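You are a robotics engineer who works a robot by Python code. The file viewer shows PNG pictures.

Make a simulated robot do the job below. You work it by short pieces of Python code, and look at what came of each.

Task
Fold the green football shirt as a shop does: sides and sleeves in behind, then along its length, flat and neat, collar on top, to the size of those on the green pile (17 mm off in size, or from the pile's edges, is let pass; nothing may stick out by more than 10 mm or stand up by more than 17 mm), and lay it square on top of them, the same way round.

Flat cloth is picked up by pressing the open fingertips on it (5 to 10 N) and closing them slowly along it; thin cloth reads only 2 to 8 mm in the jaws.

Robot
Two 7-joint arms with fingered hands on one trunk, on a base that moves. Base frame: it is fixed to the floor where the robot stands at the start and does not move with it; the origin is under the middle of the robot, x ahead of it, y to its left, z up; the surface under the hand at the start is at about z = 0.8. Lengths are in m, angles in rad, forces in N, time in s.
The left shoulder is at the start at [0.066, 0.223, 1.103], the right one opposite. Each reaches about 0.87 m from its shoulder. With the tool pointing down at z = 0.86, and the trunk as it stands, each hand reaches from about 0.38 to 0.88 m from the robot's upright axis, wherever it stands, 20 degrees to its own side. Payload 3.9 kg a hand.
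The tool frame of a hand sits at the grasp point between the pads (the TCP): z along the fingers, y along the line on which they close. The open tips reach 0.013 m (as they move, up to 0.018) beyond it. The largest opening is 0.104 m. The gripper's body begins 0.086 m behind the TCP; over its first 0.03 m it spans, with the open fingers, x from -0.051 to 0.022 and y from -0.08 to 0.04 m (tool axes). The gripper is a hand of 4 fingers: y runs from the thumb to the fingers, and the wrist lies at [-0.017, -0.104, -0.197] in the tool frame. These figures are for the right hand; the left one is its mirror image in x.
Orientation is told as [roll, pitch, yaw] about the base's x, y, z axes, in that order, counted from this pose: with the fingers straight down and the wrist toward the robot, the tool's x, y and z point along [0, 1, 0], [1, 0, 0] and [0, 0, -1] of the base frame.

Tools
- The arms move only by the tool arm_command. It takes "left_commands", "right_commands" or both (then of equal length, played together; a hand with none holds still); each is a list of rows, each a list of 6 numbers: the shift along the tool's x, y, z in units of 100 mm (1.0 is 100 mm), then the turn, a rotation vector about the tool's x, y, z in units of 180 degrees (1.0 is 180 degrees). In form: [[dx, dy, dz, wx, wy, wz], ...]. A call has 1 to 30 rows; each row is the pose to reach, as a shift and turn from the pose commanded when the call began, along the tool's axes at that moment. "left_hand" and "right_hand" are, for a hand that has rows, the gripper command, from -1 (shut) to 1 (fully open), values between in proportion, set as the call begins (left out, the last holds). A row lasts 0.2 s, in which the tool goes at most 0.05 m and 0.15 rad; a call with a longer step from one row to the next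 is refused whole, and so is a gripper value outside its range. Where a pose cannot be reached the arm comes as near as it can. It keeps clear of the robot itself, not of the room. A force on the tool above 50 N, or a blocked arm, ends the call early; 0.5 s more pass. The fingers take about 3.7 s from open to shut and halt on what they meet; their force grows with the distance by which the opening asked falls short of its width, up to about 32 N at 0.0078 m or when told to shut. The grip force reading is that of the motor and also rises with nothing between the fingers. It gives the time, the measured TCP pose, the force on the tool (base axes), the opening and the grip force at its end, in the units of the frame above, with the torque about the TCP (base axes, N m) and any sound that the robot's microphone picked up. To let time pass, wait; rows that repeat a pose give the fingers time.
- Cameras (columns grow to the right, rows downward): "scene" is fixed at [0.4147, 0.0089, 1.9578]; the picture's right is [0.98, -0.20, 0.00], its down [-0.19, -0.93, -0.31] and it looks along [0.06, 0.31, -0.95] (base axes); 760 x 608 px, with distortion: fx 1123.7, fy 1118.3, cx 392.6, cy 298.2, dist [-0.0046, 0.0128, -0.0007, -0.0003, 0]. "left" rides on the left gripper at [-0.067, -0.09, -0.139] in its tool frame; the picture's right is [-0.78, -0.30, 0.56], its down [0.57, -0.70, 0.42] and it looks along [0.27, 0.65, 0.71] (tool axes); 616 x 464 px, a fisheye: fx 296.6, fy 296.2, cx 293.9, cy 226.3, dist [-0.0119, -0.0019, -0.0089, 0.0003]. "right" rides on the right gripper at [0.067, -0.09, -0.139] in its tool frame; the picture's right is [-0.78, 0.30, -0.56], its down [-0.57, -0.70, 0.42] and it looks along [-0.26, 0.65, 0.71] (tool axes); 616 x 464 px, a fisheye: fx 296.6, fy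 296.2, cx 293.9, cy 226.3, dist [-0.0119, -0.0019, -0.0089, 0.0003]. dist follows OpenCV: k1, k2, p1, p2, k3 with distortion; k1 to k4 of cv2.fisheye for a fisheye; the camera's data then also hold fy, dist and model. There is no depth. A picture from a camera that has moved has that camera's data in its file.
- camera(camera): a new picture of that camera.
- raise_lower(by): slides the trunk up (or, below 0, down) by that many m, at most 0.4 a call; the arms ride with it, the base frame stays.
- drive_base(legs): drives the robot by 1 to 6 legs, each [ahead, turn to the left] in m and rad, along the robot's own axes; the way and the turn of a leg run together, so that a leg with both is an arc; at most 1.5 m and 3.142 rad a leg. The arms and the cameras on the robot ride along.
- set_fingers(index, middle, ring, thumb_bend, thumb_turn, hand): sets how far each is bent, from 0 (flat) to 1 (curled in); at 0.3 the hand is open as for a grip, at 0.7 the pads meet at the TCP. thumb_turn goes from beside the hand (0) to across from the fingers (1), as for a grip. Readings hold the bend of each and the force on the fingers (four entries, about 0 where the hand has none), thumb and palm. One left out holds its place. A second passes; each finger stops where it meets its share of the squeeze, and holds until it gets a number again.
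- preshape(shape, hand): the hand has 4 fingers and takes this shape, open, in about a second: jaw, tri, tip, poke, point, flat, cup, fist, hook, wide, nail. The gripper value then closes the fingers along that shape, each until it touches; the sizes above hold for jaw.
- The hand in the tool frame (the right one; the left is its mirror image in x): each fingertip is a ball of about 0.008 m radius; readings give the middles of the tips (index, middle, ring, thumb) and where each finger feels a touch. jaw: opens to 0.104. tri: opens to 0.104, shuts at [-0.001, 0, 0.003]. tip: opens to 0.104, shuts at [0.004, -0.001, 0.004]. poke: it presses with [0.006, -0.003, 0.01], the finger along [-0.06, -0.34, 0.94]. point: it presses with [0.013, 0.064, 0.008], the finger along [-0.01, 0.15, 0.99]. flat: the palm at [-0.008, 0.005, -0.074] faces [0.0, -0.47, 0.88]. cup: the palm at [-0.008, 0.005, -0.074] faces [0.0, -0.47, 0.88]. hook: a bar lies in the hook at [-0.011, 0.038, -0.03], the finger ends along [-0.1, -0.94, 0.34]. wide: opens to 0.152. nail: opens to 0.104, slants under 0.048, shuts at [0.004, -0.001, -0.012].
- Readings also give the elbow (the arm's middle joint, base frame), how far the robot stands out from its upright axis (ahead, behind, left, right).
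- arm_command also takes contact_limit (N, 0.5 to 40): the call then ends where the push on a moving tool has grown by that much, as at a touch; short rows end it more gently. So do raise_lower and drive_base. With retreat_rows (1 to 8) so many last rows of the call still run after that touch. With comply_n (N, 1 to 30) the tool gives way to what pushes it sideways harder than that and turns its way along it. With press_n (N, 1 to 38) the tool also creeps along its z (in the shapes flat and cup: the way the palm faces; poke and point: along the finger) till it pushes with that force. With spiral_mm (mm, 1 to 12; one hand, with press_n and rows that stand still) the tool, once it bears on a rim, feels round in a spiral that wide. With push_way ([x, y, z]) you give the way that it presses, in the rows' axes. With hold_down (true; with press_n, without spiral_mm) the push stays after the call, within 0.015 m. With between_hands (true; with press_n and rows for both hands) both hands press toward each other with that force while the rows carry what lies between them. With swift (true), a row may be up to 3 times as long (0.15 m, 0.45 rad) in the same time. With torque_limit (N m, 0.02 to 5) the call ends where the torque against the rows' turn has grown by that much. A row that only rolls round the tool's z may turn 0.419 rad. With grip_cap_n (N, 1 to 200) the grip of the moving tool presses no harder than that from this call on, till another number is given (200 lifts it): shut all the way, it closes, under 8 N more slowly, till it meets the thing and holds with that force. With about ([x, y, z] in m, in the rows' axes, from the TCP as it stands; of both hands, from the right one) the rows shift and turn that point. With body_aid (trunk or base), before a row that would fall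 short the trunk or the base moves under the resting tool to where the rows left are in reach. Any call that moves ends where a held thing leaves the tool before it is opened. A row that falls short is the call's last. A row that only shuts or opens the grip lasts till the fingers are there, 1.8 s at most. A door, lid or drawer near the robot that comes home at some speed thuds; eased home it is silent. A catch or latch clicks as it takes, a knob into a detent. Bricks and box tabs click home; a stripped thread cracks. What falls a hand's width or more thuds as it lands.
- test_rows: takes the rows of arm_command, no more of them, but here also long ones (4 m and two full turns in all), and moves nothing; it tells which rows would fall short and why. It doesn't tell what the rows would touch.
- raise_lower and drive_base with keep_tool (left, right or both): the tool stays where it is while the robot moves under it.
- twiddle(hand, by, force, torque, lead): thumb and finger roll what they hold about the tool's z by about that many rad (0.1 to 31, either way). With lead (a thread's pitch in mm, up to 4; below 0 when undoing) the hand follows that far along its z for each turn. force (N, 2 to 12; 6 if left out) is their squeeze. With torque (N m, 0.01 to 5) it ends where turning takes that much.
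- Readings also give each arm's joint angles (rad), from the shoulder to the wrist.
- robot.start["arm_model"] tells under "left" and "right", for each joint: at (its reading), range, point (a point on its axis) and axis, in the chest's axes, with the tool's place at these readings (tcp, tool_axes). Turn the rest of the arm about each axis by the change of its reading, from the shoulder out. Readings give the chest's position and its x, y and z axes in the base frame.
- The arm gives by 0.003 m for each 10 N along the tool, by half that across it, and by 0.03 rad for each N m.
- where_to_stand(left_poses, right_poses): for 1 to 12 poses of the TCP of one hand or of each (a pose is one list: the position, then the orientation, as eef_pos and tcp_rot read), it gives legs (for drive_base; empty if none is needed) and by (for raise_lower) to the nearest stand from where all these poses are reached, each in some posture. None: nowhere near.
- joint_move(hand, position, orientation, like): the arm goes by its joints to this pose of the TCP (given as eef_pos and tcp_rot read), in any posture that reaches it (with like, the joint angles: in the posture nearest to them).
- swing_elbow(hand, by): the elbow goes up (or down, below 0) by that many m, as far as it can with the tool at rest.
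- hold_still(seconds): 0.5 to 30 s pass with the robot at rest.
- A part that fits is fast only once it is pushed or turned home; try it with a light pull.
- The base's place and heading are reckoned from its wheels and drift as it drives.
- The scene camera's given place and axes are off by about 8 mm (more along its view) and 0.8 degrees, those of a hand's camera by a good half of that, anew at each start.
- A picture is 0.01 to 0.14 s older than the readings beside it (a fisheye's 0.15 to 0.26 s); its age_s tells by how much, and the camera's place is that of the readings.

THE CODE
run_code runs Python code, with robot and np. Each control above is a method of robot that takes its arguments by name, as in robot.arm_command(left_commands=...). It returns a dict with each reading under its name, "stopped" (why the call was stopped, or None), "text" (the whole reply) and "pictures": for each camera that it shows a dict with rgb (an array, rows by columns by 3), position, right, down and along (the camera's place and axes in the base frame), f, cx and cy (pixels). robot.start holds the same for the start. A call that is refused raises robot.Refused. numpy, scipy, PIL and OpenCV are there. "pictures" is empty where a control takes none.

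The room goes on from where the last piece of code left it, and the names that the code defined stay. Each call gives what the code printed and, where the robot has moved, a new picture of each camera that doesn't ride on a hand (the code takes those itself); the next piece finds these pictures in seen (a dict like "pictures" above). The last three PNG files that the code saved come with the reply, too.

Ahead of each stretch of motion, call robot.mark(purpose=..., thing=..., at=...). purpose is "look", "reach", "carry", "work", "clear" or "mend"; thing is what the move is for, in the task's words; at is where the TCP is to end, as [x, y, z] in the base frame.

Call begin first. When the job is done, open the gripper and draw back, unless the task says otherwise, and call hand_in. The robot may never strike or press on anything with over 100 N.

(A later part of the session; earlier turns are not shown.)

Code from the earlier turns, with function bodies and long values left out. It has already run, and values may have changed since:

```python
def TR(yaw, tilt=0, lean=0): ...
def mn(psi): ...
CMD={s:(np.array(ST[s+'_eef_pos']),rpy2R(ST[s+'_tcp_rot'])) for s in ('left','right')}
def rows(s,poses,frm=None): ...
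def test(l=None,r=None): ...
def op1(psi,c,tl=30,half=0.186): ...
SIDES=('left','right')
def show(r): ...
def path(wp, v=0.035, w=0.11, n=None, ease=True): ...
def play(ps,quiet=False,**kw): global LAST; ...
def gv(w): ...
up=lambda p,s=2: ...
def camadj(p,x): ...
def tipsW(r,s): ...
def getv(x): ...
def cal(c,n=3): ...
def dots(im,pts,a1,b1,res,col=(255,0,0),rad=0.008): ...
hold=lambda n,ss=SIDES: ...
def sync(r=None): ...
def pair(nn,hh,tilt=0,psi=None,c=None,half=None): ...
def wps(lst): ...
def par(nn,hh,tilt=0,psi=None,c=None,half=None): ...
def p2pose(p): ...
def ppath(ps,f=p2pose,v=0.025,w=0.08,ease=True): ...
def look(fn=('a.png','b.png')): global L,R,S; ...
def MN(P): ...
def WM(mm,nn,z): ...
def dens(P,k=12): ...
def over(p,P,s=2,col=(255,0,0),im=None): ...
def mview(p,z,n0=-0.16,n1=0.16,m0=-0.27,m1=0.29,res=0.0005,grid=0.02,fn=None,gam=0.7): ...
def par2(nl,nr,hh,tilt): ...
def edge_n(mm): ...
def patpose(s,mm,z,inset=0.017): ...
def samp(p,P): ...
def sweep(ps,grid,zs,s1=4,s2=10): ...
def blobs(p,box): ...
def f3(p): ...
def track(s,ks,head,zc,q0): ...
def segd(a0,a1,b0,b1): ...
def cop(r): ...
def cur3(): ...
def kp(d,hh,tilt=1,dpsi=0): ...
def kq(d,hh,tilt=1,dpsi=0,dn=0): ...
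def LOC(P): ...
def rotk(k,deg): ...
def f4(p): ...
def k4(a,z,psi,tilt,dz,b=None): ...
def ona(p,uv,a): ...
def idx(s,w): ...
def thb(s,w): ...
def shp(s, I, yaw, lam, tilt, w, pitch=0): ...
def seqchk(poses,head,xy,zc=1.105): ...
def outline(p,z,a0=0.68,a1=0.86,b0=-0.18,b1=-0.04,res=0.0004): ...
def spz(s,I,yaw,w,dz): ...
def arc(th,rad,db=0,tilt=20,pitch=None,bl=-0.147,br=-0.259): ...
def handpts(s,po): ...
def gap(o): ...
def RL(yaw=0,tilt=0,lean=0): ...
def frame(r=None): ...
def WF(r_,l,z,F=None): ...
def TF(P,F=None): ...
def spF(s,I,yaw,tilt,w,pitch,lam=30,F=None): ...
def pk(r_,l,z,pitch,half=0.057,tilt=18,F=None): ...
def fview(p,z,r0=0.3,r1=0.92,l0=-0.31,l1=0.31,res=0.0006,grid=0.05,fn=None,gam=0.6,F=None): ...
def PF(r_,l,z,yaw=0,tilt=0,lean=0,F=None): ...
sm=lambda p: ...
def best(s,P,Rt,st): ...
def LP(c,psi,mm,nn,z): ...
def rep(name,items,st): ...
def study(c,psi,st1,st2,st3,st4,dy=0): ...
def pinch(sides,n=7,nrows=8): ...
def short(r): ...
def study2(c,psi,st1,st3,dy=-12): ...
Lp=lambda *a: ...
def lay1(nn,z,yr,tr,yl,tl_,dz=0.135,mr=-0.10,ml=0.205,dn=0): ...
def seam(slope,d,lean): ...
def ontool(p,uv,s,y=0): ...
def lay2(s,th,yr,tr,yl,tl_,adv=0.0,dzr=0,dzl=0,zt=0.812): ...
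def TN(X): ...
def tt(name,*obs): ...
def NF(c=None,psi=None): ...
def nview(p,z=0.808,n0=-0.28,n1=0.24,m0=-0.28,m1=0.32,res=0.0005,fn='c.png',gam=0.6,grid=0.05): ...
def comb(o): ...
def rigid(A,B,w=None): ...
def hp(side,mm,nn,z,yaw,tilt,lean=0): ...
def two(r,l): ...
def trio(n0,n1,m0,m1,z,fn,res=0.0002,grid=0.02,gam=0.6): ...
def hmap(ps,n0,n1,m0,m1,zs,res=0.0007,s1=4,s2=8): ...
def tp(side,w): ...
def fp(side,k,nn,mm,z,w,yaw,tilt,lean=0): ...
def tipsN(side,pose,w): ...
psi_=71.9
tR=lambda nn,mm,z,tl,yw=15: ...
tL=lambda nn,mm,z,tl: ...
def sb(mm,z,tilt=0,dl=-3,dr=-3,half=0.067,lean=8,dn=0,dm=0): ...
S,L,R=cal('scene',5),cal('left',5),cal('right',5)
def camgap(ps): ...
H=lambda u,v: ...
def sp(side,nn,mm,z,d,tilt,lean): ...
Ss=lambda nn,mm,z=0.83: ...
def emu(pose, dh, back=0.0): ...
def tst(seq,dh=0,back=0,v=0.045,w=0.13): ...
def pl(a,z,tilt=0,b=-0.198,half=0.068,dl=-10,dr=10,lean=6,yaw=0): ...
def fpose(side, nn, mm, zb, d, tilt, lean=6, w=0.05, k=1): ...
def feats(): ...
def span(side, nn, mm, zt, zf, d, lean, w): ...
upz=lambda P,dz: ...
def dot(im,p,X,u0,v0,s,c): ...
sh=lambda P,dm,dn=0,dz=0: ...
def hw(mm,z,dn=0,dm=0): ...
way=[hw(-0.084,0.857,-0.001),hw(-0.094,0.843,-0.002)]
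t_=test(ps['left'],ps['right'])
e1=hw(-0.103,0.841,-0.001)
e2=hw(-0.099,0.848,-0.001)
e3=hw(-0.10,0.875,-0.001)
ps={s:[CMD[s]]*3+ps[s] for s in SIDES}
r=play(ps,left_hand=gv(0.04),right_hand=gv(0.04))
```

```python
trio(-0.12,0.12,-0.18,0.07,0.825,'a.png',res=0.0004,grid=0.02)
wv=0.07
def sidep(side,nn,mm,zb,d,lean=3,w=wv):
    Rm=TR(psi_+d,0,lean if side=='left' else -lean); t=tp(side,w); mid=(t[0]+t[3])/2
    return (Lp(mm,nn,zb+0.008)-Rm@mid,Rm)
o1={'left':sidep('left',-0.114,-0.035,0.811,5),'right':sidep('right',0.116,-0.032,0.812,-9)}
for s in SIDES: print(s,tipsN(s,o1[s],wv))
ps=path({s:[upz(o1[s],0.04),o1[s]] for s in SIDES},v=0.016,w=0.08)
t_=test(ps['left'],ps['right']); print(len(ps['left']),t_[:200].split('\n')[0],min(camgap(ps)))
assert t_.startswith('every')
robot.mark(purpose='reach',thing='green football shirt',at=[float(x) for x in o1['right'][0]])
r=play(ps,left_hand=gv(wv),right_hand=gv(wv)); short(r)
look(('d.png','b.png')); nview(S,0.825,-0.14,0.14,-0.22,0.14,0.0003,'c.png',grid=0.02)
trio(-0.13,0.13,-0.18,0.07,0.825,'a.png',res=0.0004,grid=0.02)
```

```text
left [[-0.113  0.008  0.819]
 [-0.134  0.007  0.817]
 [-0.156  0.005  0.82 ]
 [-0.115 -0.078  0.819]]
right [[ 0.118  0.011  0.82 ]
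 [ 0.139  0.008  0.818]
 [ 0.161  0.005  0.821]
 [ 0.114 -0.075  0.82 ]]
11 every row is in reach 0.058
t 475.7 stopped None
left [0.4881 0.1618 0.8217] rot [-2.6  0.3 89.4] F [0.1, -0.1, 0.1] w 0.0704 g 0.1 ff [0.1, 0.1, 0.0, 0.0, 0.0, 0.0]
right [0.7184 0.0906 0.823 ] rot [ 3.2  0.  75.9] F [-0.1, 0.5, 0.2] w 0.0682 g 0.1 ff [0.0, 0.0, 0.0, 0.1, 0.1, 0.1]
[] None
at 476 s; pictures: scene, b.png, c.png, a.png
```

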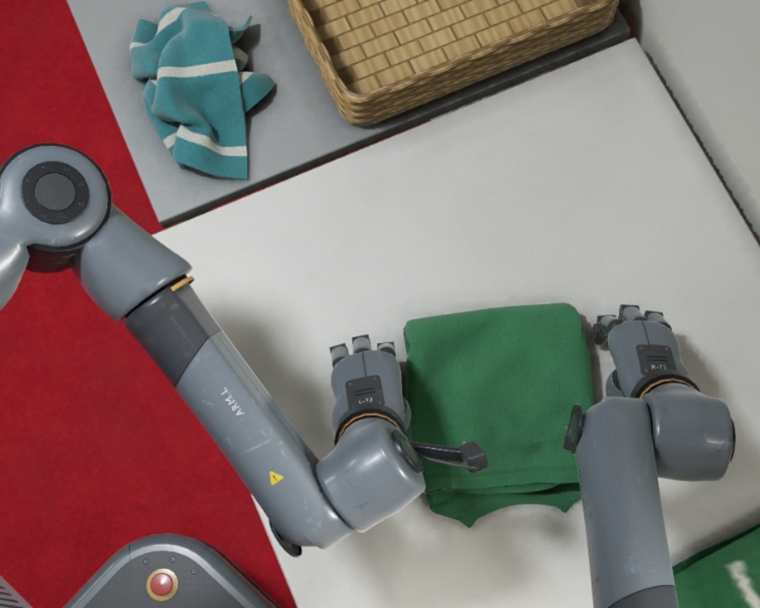

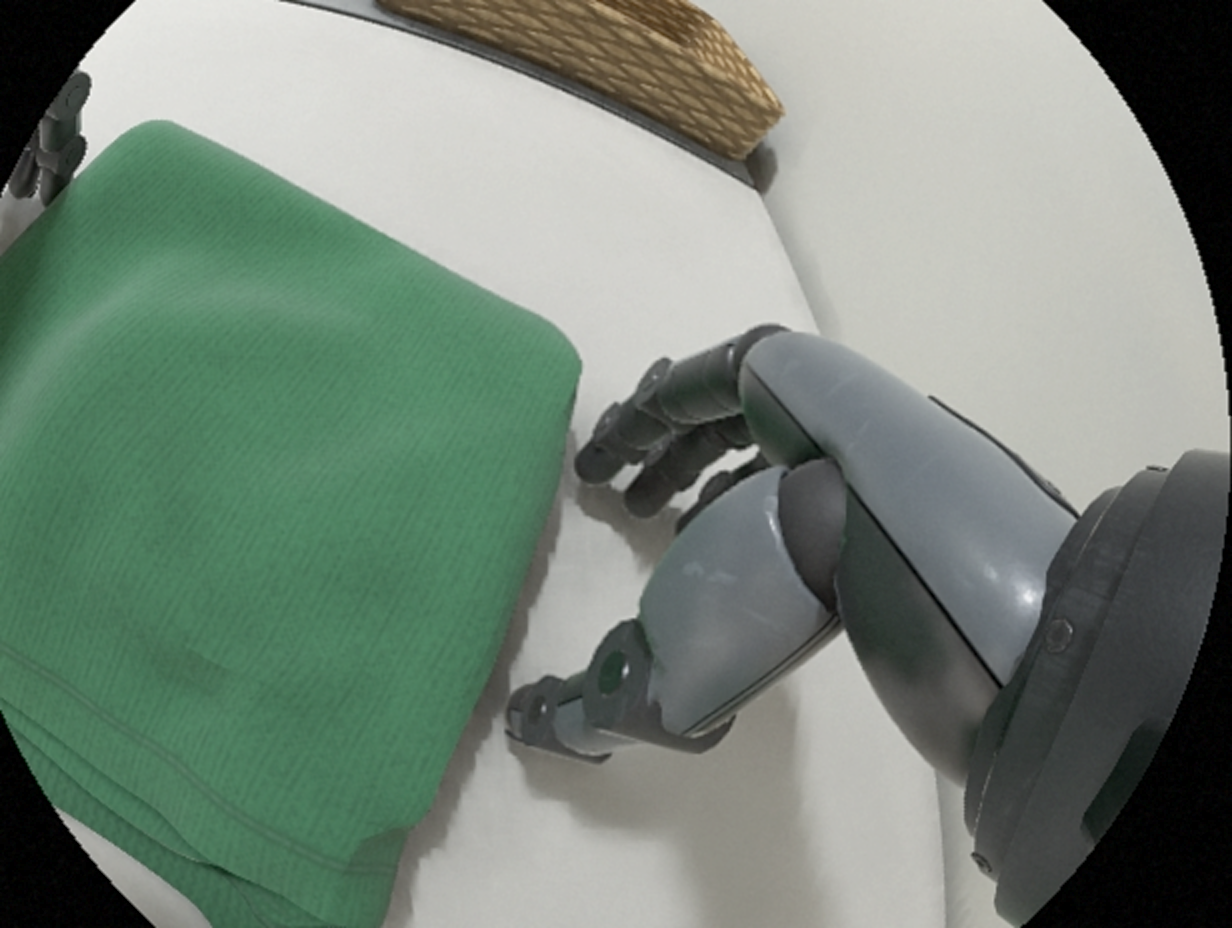

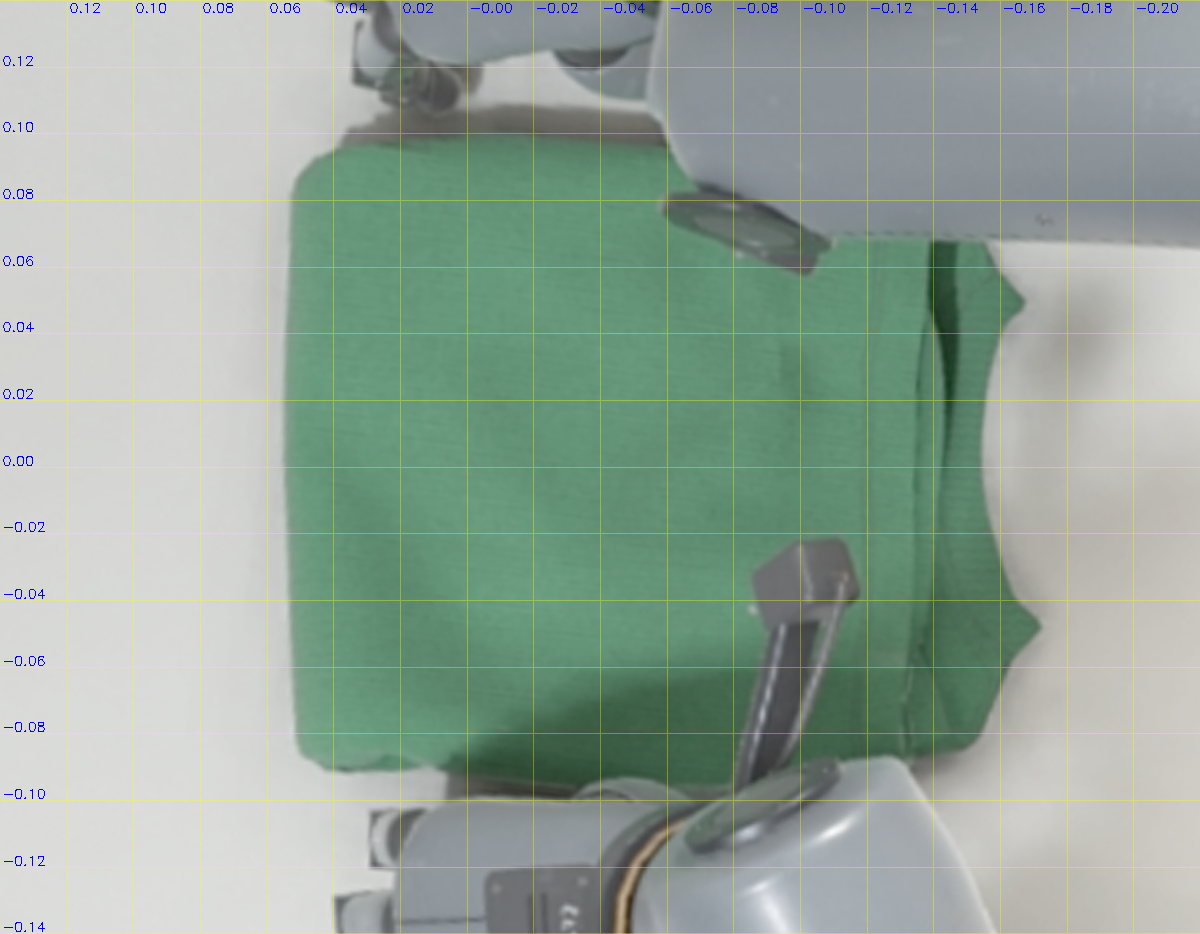

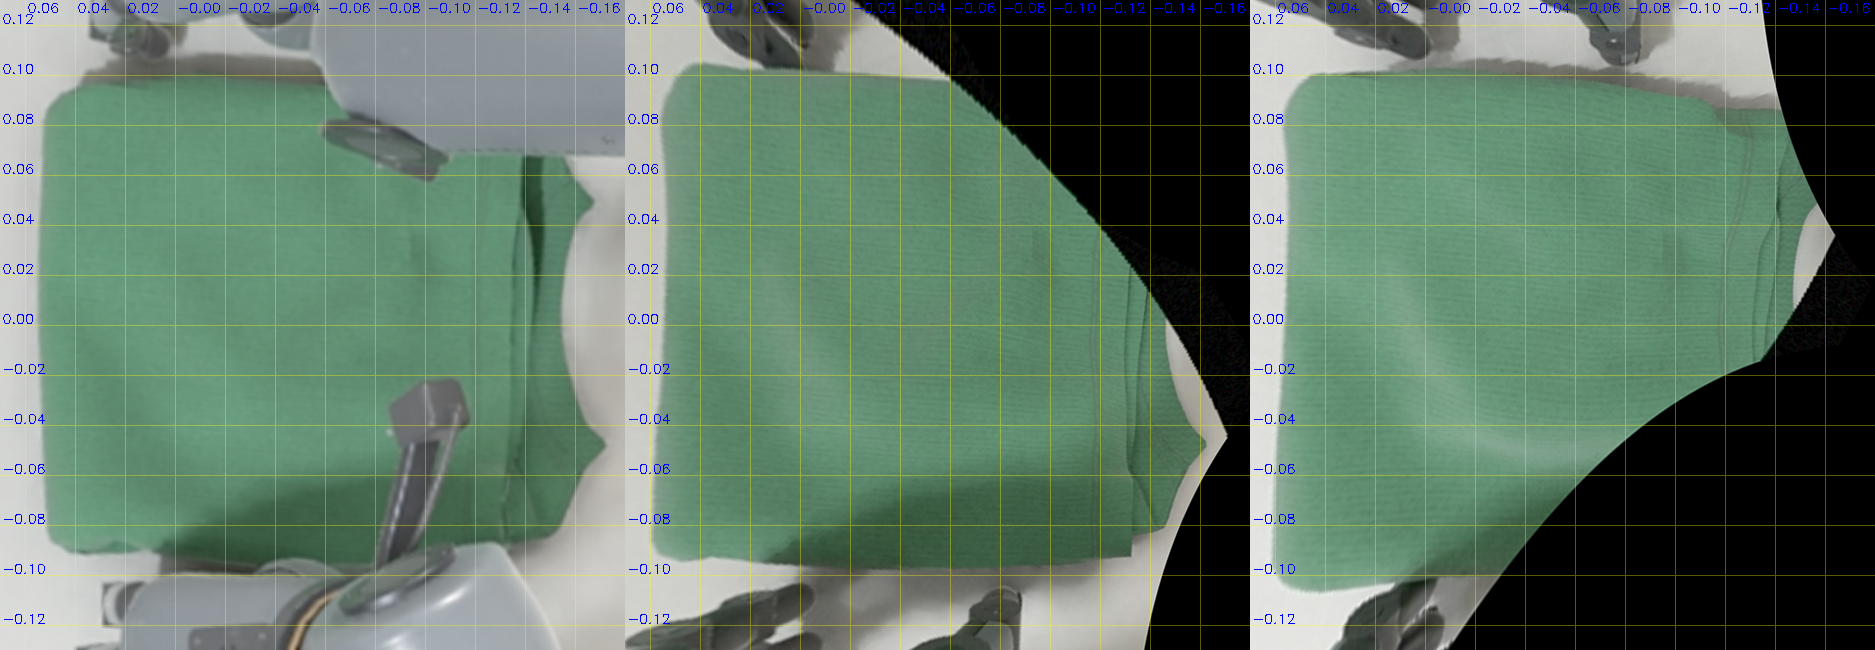

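```python
i0={'left':sidep('left',-0.105,-0.043,0.811,4),'right':sidep('right',0.108,-0.030,0.812,-9)}
i1={'left':sidep('left',-0.090,-0.043,0.811,4),'right':sidep('right',0.092,-0.030,0.812,-9)}
ps=path({s:[i0[s],i1[s]] for s in SIDES},v=0.004,w=0.08)
t_=test(ps['left'],ps['right']); print(len(ps['left']),t_[:200].split('\n')[0],min(camgap(ps)))
```

```text
9 every row is in reach 0.057
at 476 s; pictures: scene
```

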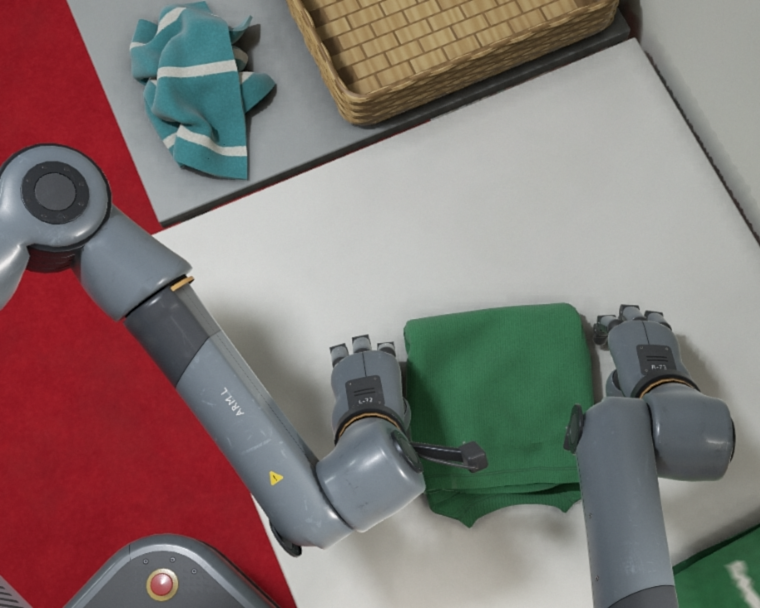

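```python
robot.mark(purpose='work',thing='green football shirt',at=[float(x) for x in i1['right'][0]])
r=play(ps); short(r)
look(); nview(S,0.825,-0.14,0.14,-0.22,0.14,0.0003,'c.png',grid=0.02)
```

```text
t 477.8 stopped None
left [0.5081 0.1468 0.8222] rot [-2.5  0.3 88.4] F [0.1, -0.2, 0.1] w 0.0704 g 0.1 ff [0.0, 0.0, 0.0, 0.0, 0.0, 0.1]
right [0.6958 0.0999 0.8231] rot [ 3.2 -0.1 75.9] F [0.0, 0.4, 0.2] w 0.0682 g 0.1 ff [0.0, 0.0, 0.0, 0.0, 0.0, 0.0]
[] None
at 480 s; pictures: scene, a.png, b.png, c.png
```

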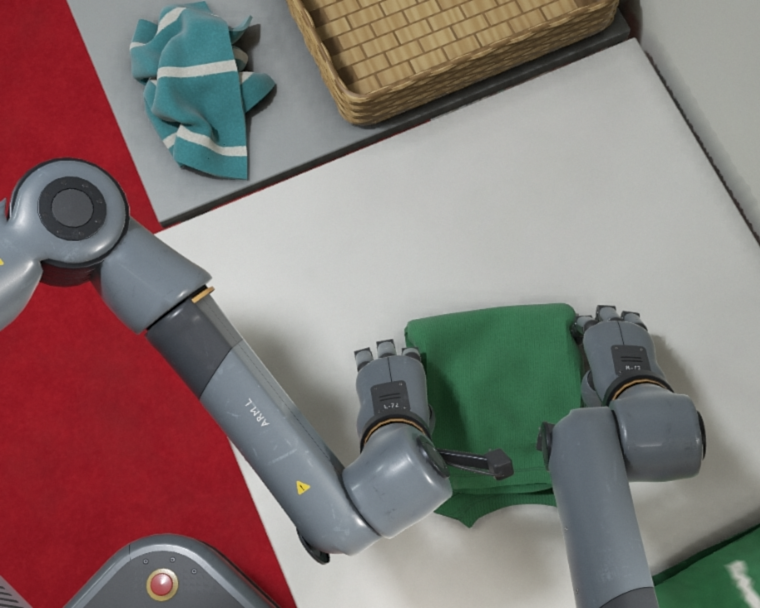

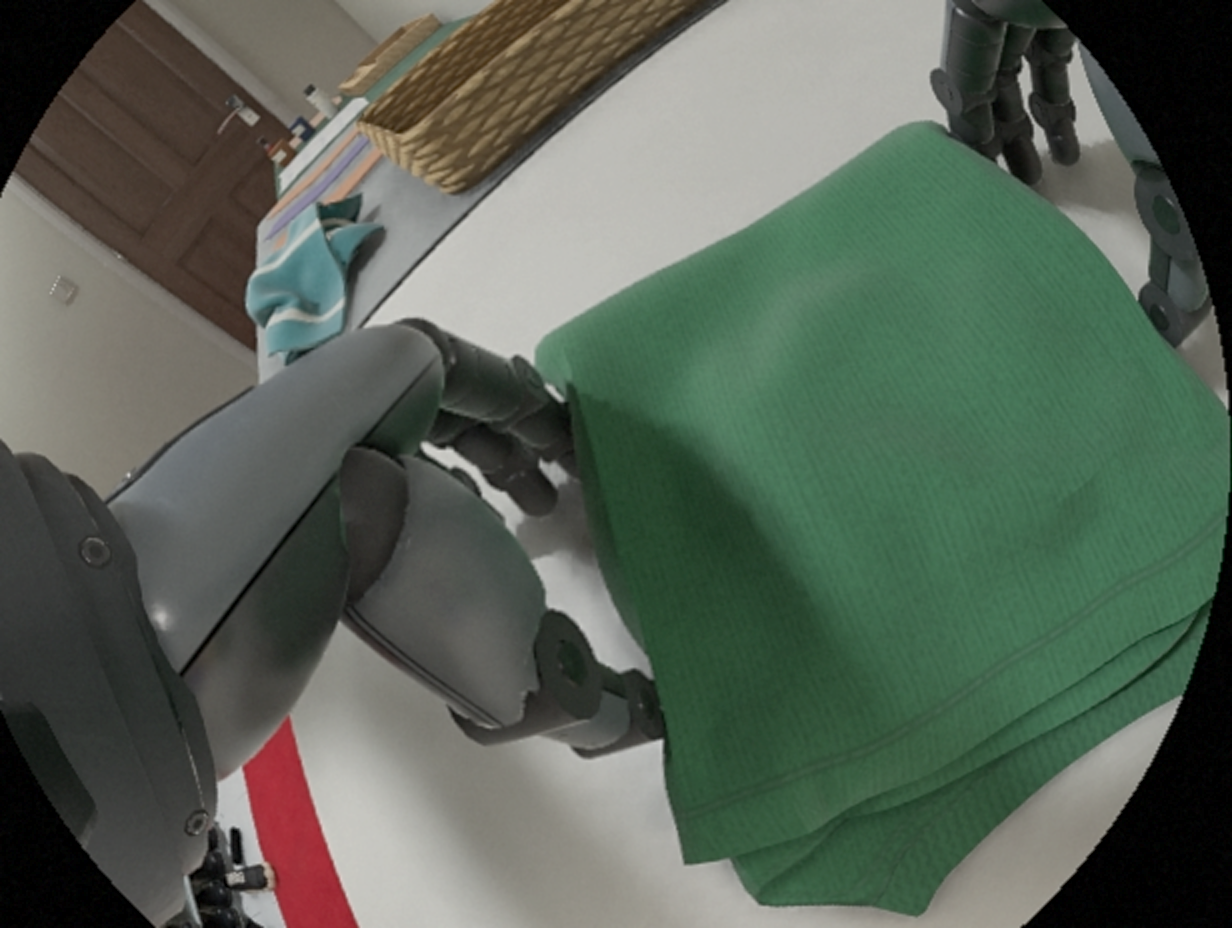

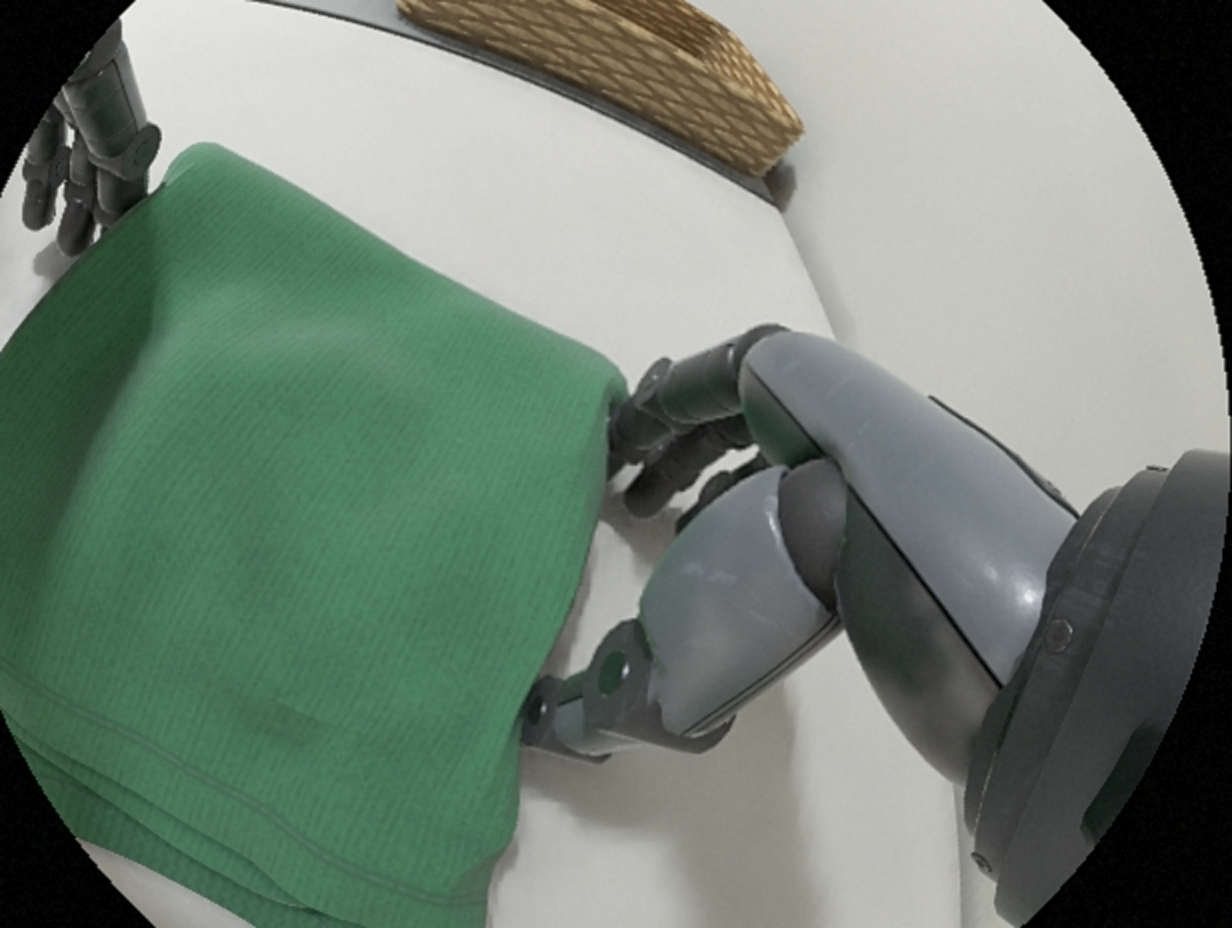

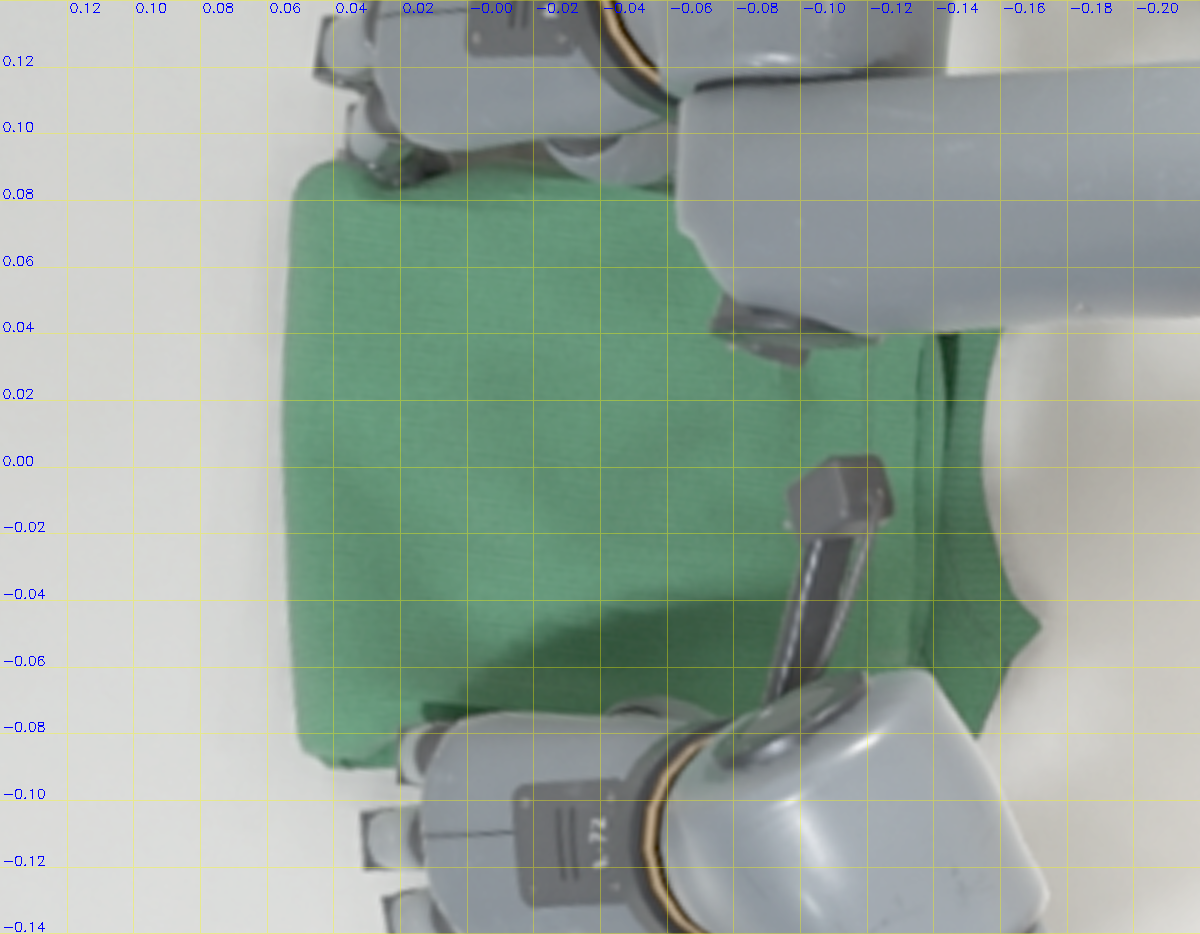

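```python
o2={'left':sidep('left',-0.116,-0.043,0.810,4),'right':sidep('right',0.116,-0.030,0.811,-9)}
ps=path({s:[upz(i1[s],-0.002),o2[s]] for s in SIDES},v=0.006,w=0.08)
robot.mark(purpose='clear',thing='green football shirt',at=[float(x) for x in o2['right'][0]])
r=play(ps); short(r)
look(); nview(S,0.825,-0.14,0.14,-0.22,0.14,0.0003,'c.png',grid=0.02)
trio(-0.13,0.13,-0.18,0.07,0.825,'d.png',res=0.0004,grid=0.02)
```

```text
t 481.8 stopped None
left [0.4838 0.1551 0.8208] rot [-2.6  0.3 88.4] F [0.4, 0.0, 0.1] w 0.0704 g 0.0 ff [0.0, 0.0, 0.0, 0.0, 0.1, 0.0]
right [0.7181 0.0931 0.8219] rot [ 3.3  0.  75.9] F [-0.2, 0.6, 0.0] w 0.0682 g 0.1 ff [0.0, 0.0, 0.0, 0.1, 0.0, 0.1]
[] None
at 482 s; pictures: scene, b.png, c.png, d.png
```

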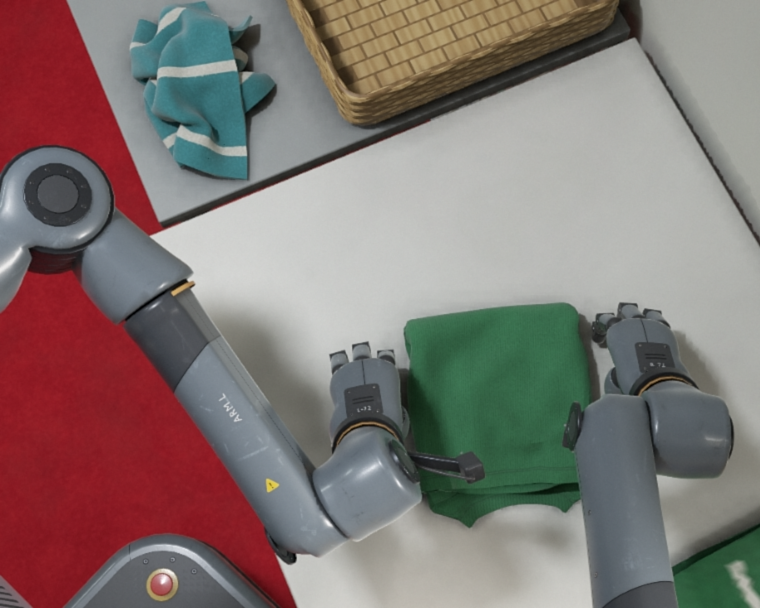

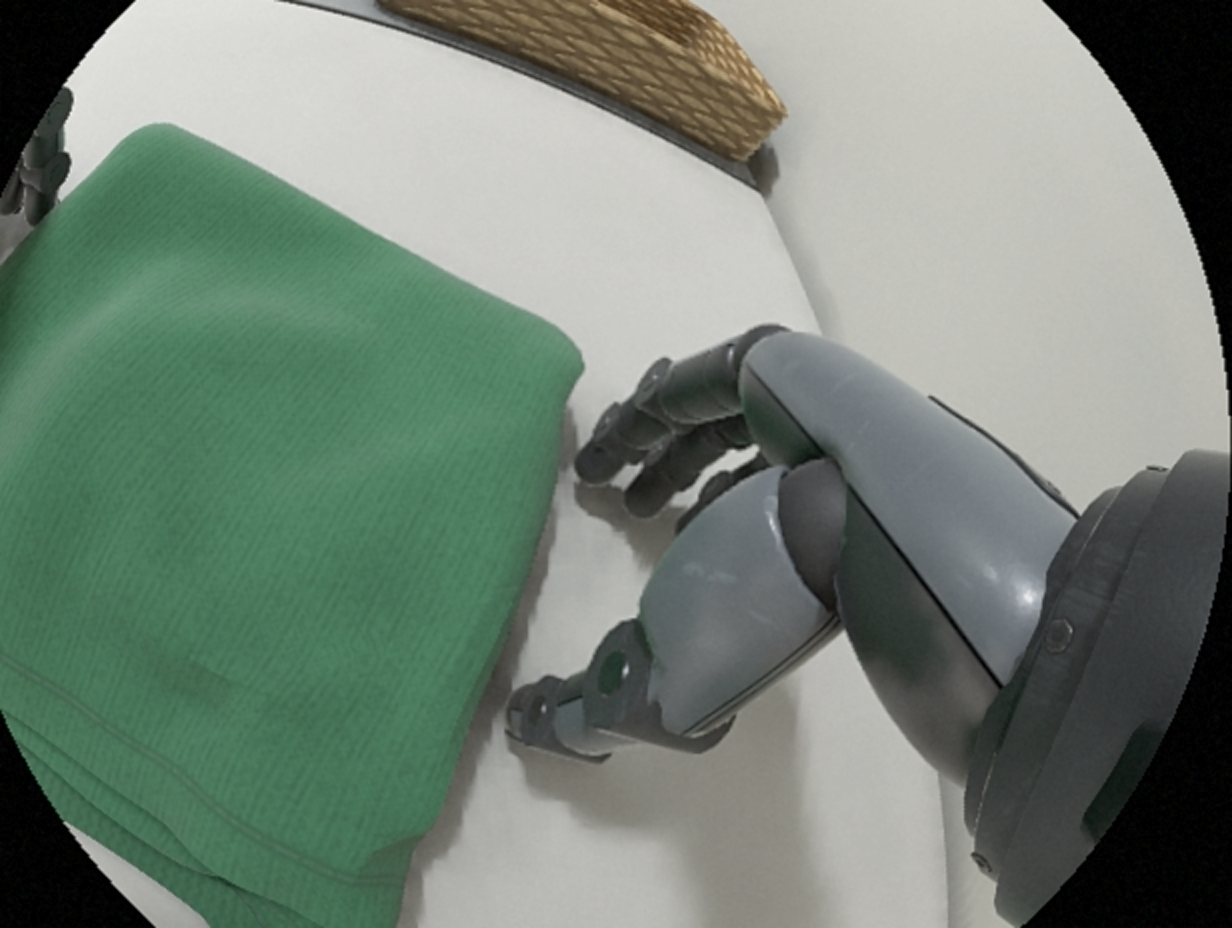

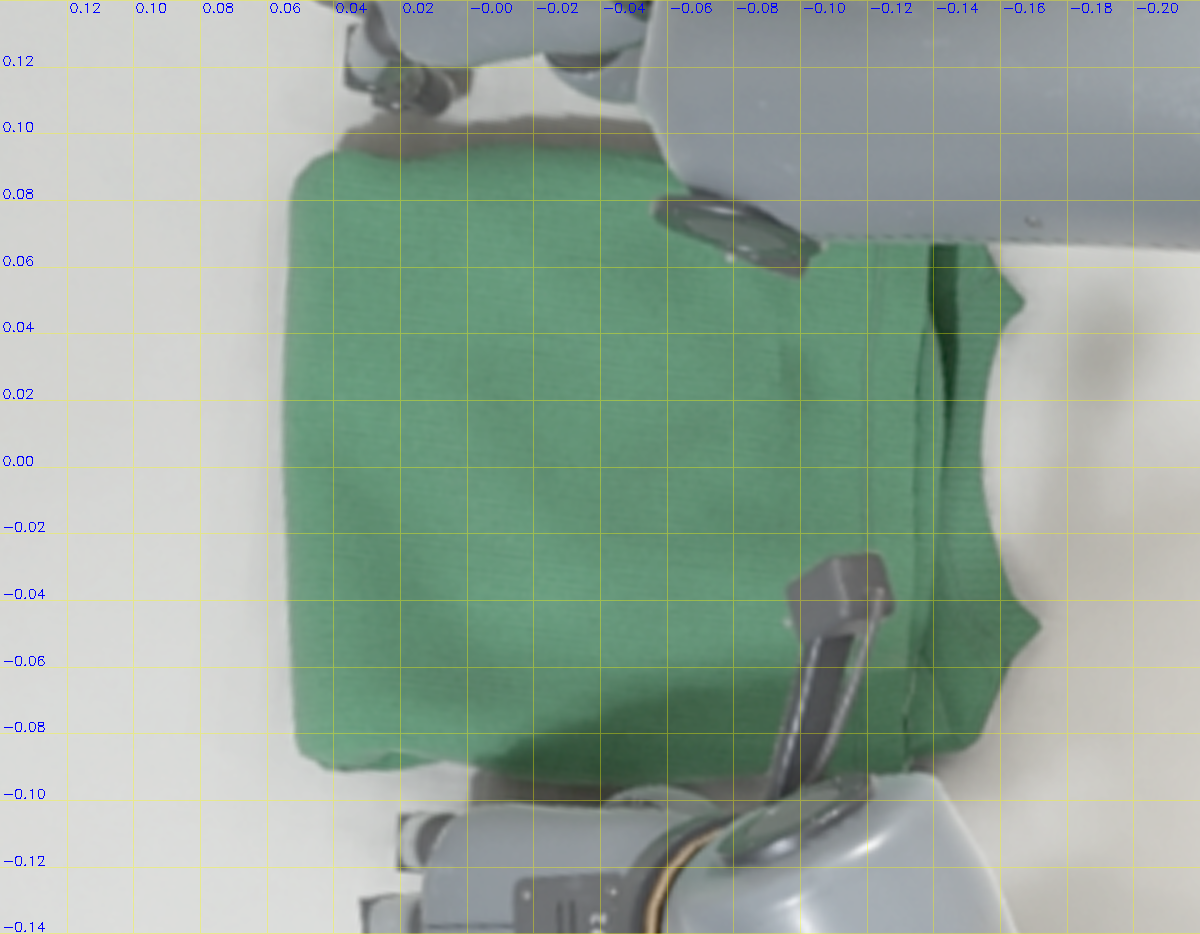

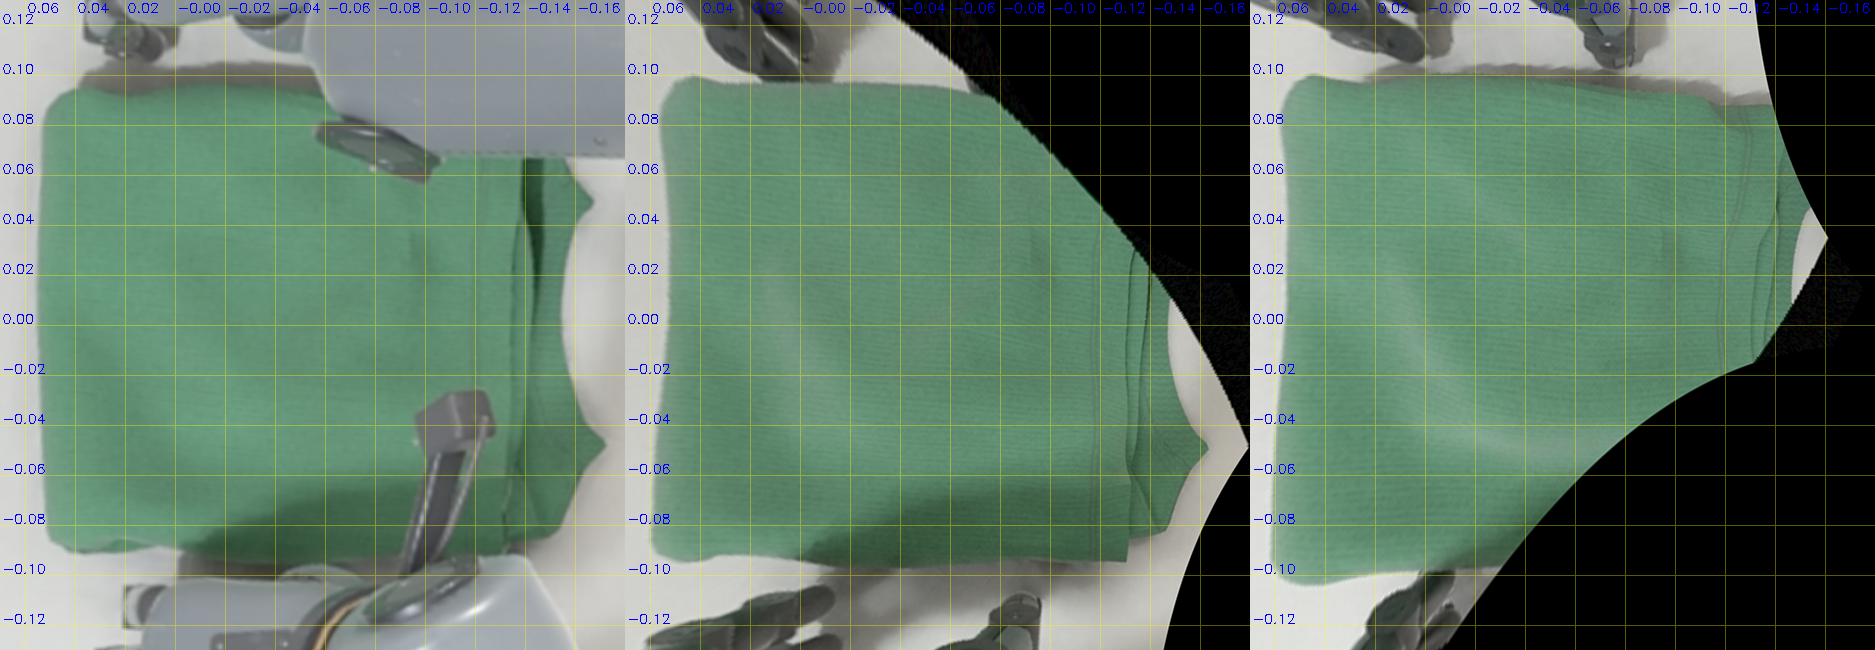

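```python
q0={'left':sidep('left',-0.110,-0.080,0.812,7),'right':sidep('right',0.112,-0.064,0.813,-6)}
q1={'left':sidep('left',-0.088,-0.080,0.811,7),'right':sidep('right',0.089,-0.064,0.812,-6)}
q2={'left':sidep('left',-0.114,-0.082,0.811,5),'right':sidep('right',0.114,-0.066,0.812,-6)}
for s in SIDES: print(s,tipsN(s,q1[s],wv)[[0,3]])
ps=path({s:[q0[s],q1[s]] for s in SIDES},v=0.007,w=0.08)
ps={s:ps[s]+[q1[s]] for s in SIDES}
t_=test(ps['left'],ps['right']); print(len(ps['left']),t_[:200].split('\n')[0],min(camgap(ps)))
assert t_.startswith('every') and min(camgap(ps))>0.04
robot.mark(purpose='work',thing='green football shirt',at=[float(x) for x in q1['right'][0]])
r=play(ps,quiet=True); short(r)
ps=path({s:[upz(q1[s],-0.002),q2[s]] for s in SIDES},v=0.007,w=0.08)
robot.mark(purpose='clear',thing='green football shirt',at=[float(x) for x in q2['right'][0]])
r=play(ps); short(r)
look(); nview(S,0.825,-0.14,0.14,-0.22,0.14,0.0003,'c.png',grid=0.02)
trio(-0.13,0.13,-0.18,0.07,0.825,'d.png',res=0.0004,grid=0.02)
```

```text
left [[-0.088 -0.037  0.819]
 [-0.088 -0.123  0.819]]
right [[ 0.088 -0.021  0.82 ]
 [ 0.09  -0.107  0.82 ]]
12 every row is in reach 0.051
[] None
t 485.8 stopped None
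left [0.4734 0.1178 0.8218] rot [-2.6  0.3 89.6] F [0.4, -0.2, 0.1] w 0.0706 g 0.1 ff [0.1, 0.0, 0.1, 0.0, 0.0, 0.0]
right [0.7056 0.059  0.8232] rot [ 3.  -0.2 78.9] F [-0.4, 0.4, 0.0] w 0.0682 g 0.1 ff [0.0, 0.0, 0.0, 0.1, 0.0, 0.0]
[] None
at 486 s; pictures: scene, b.png, c.png, d.png
```

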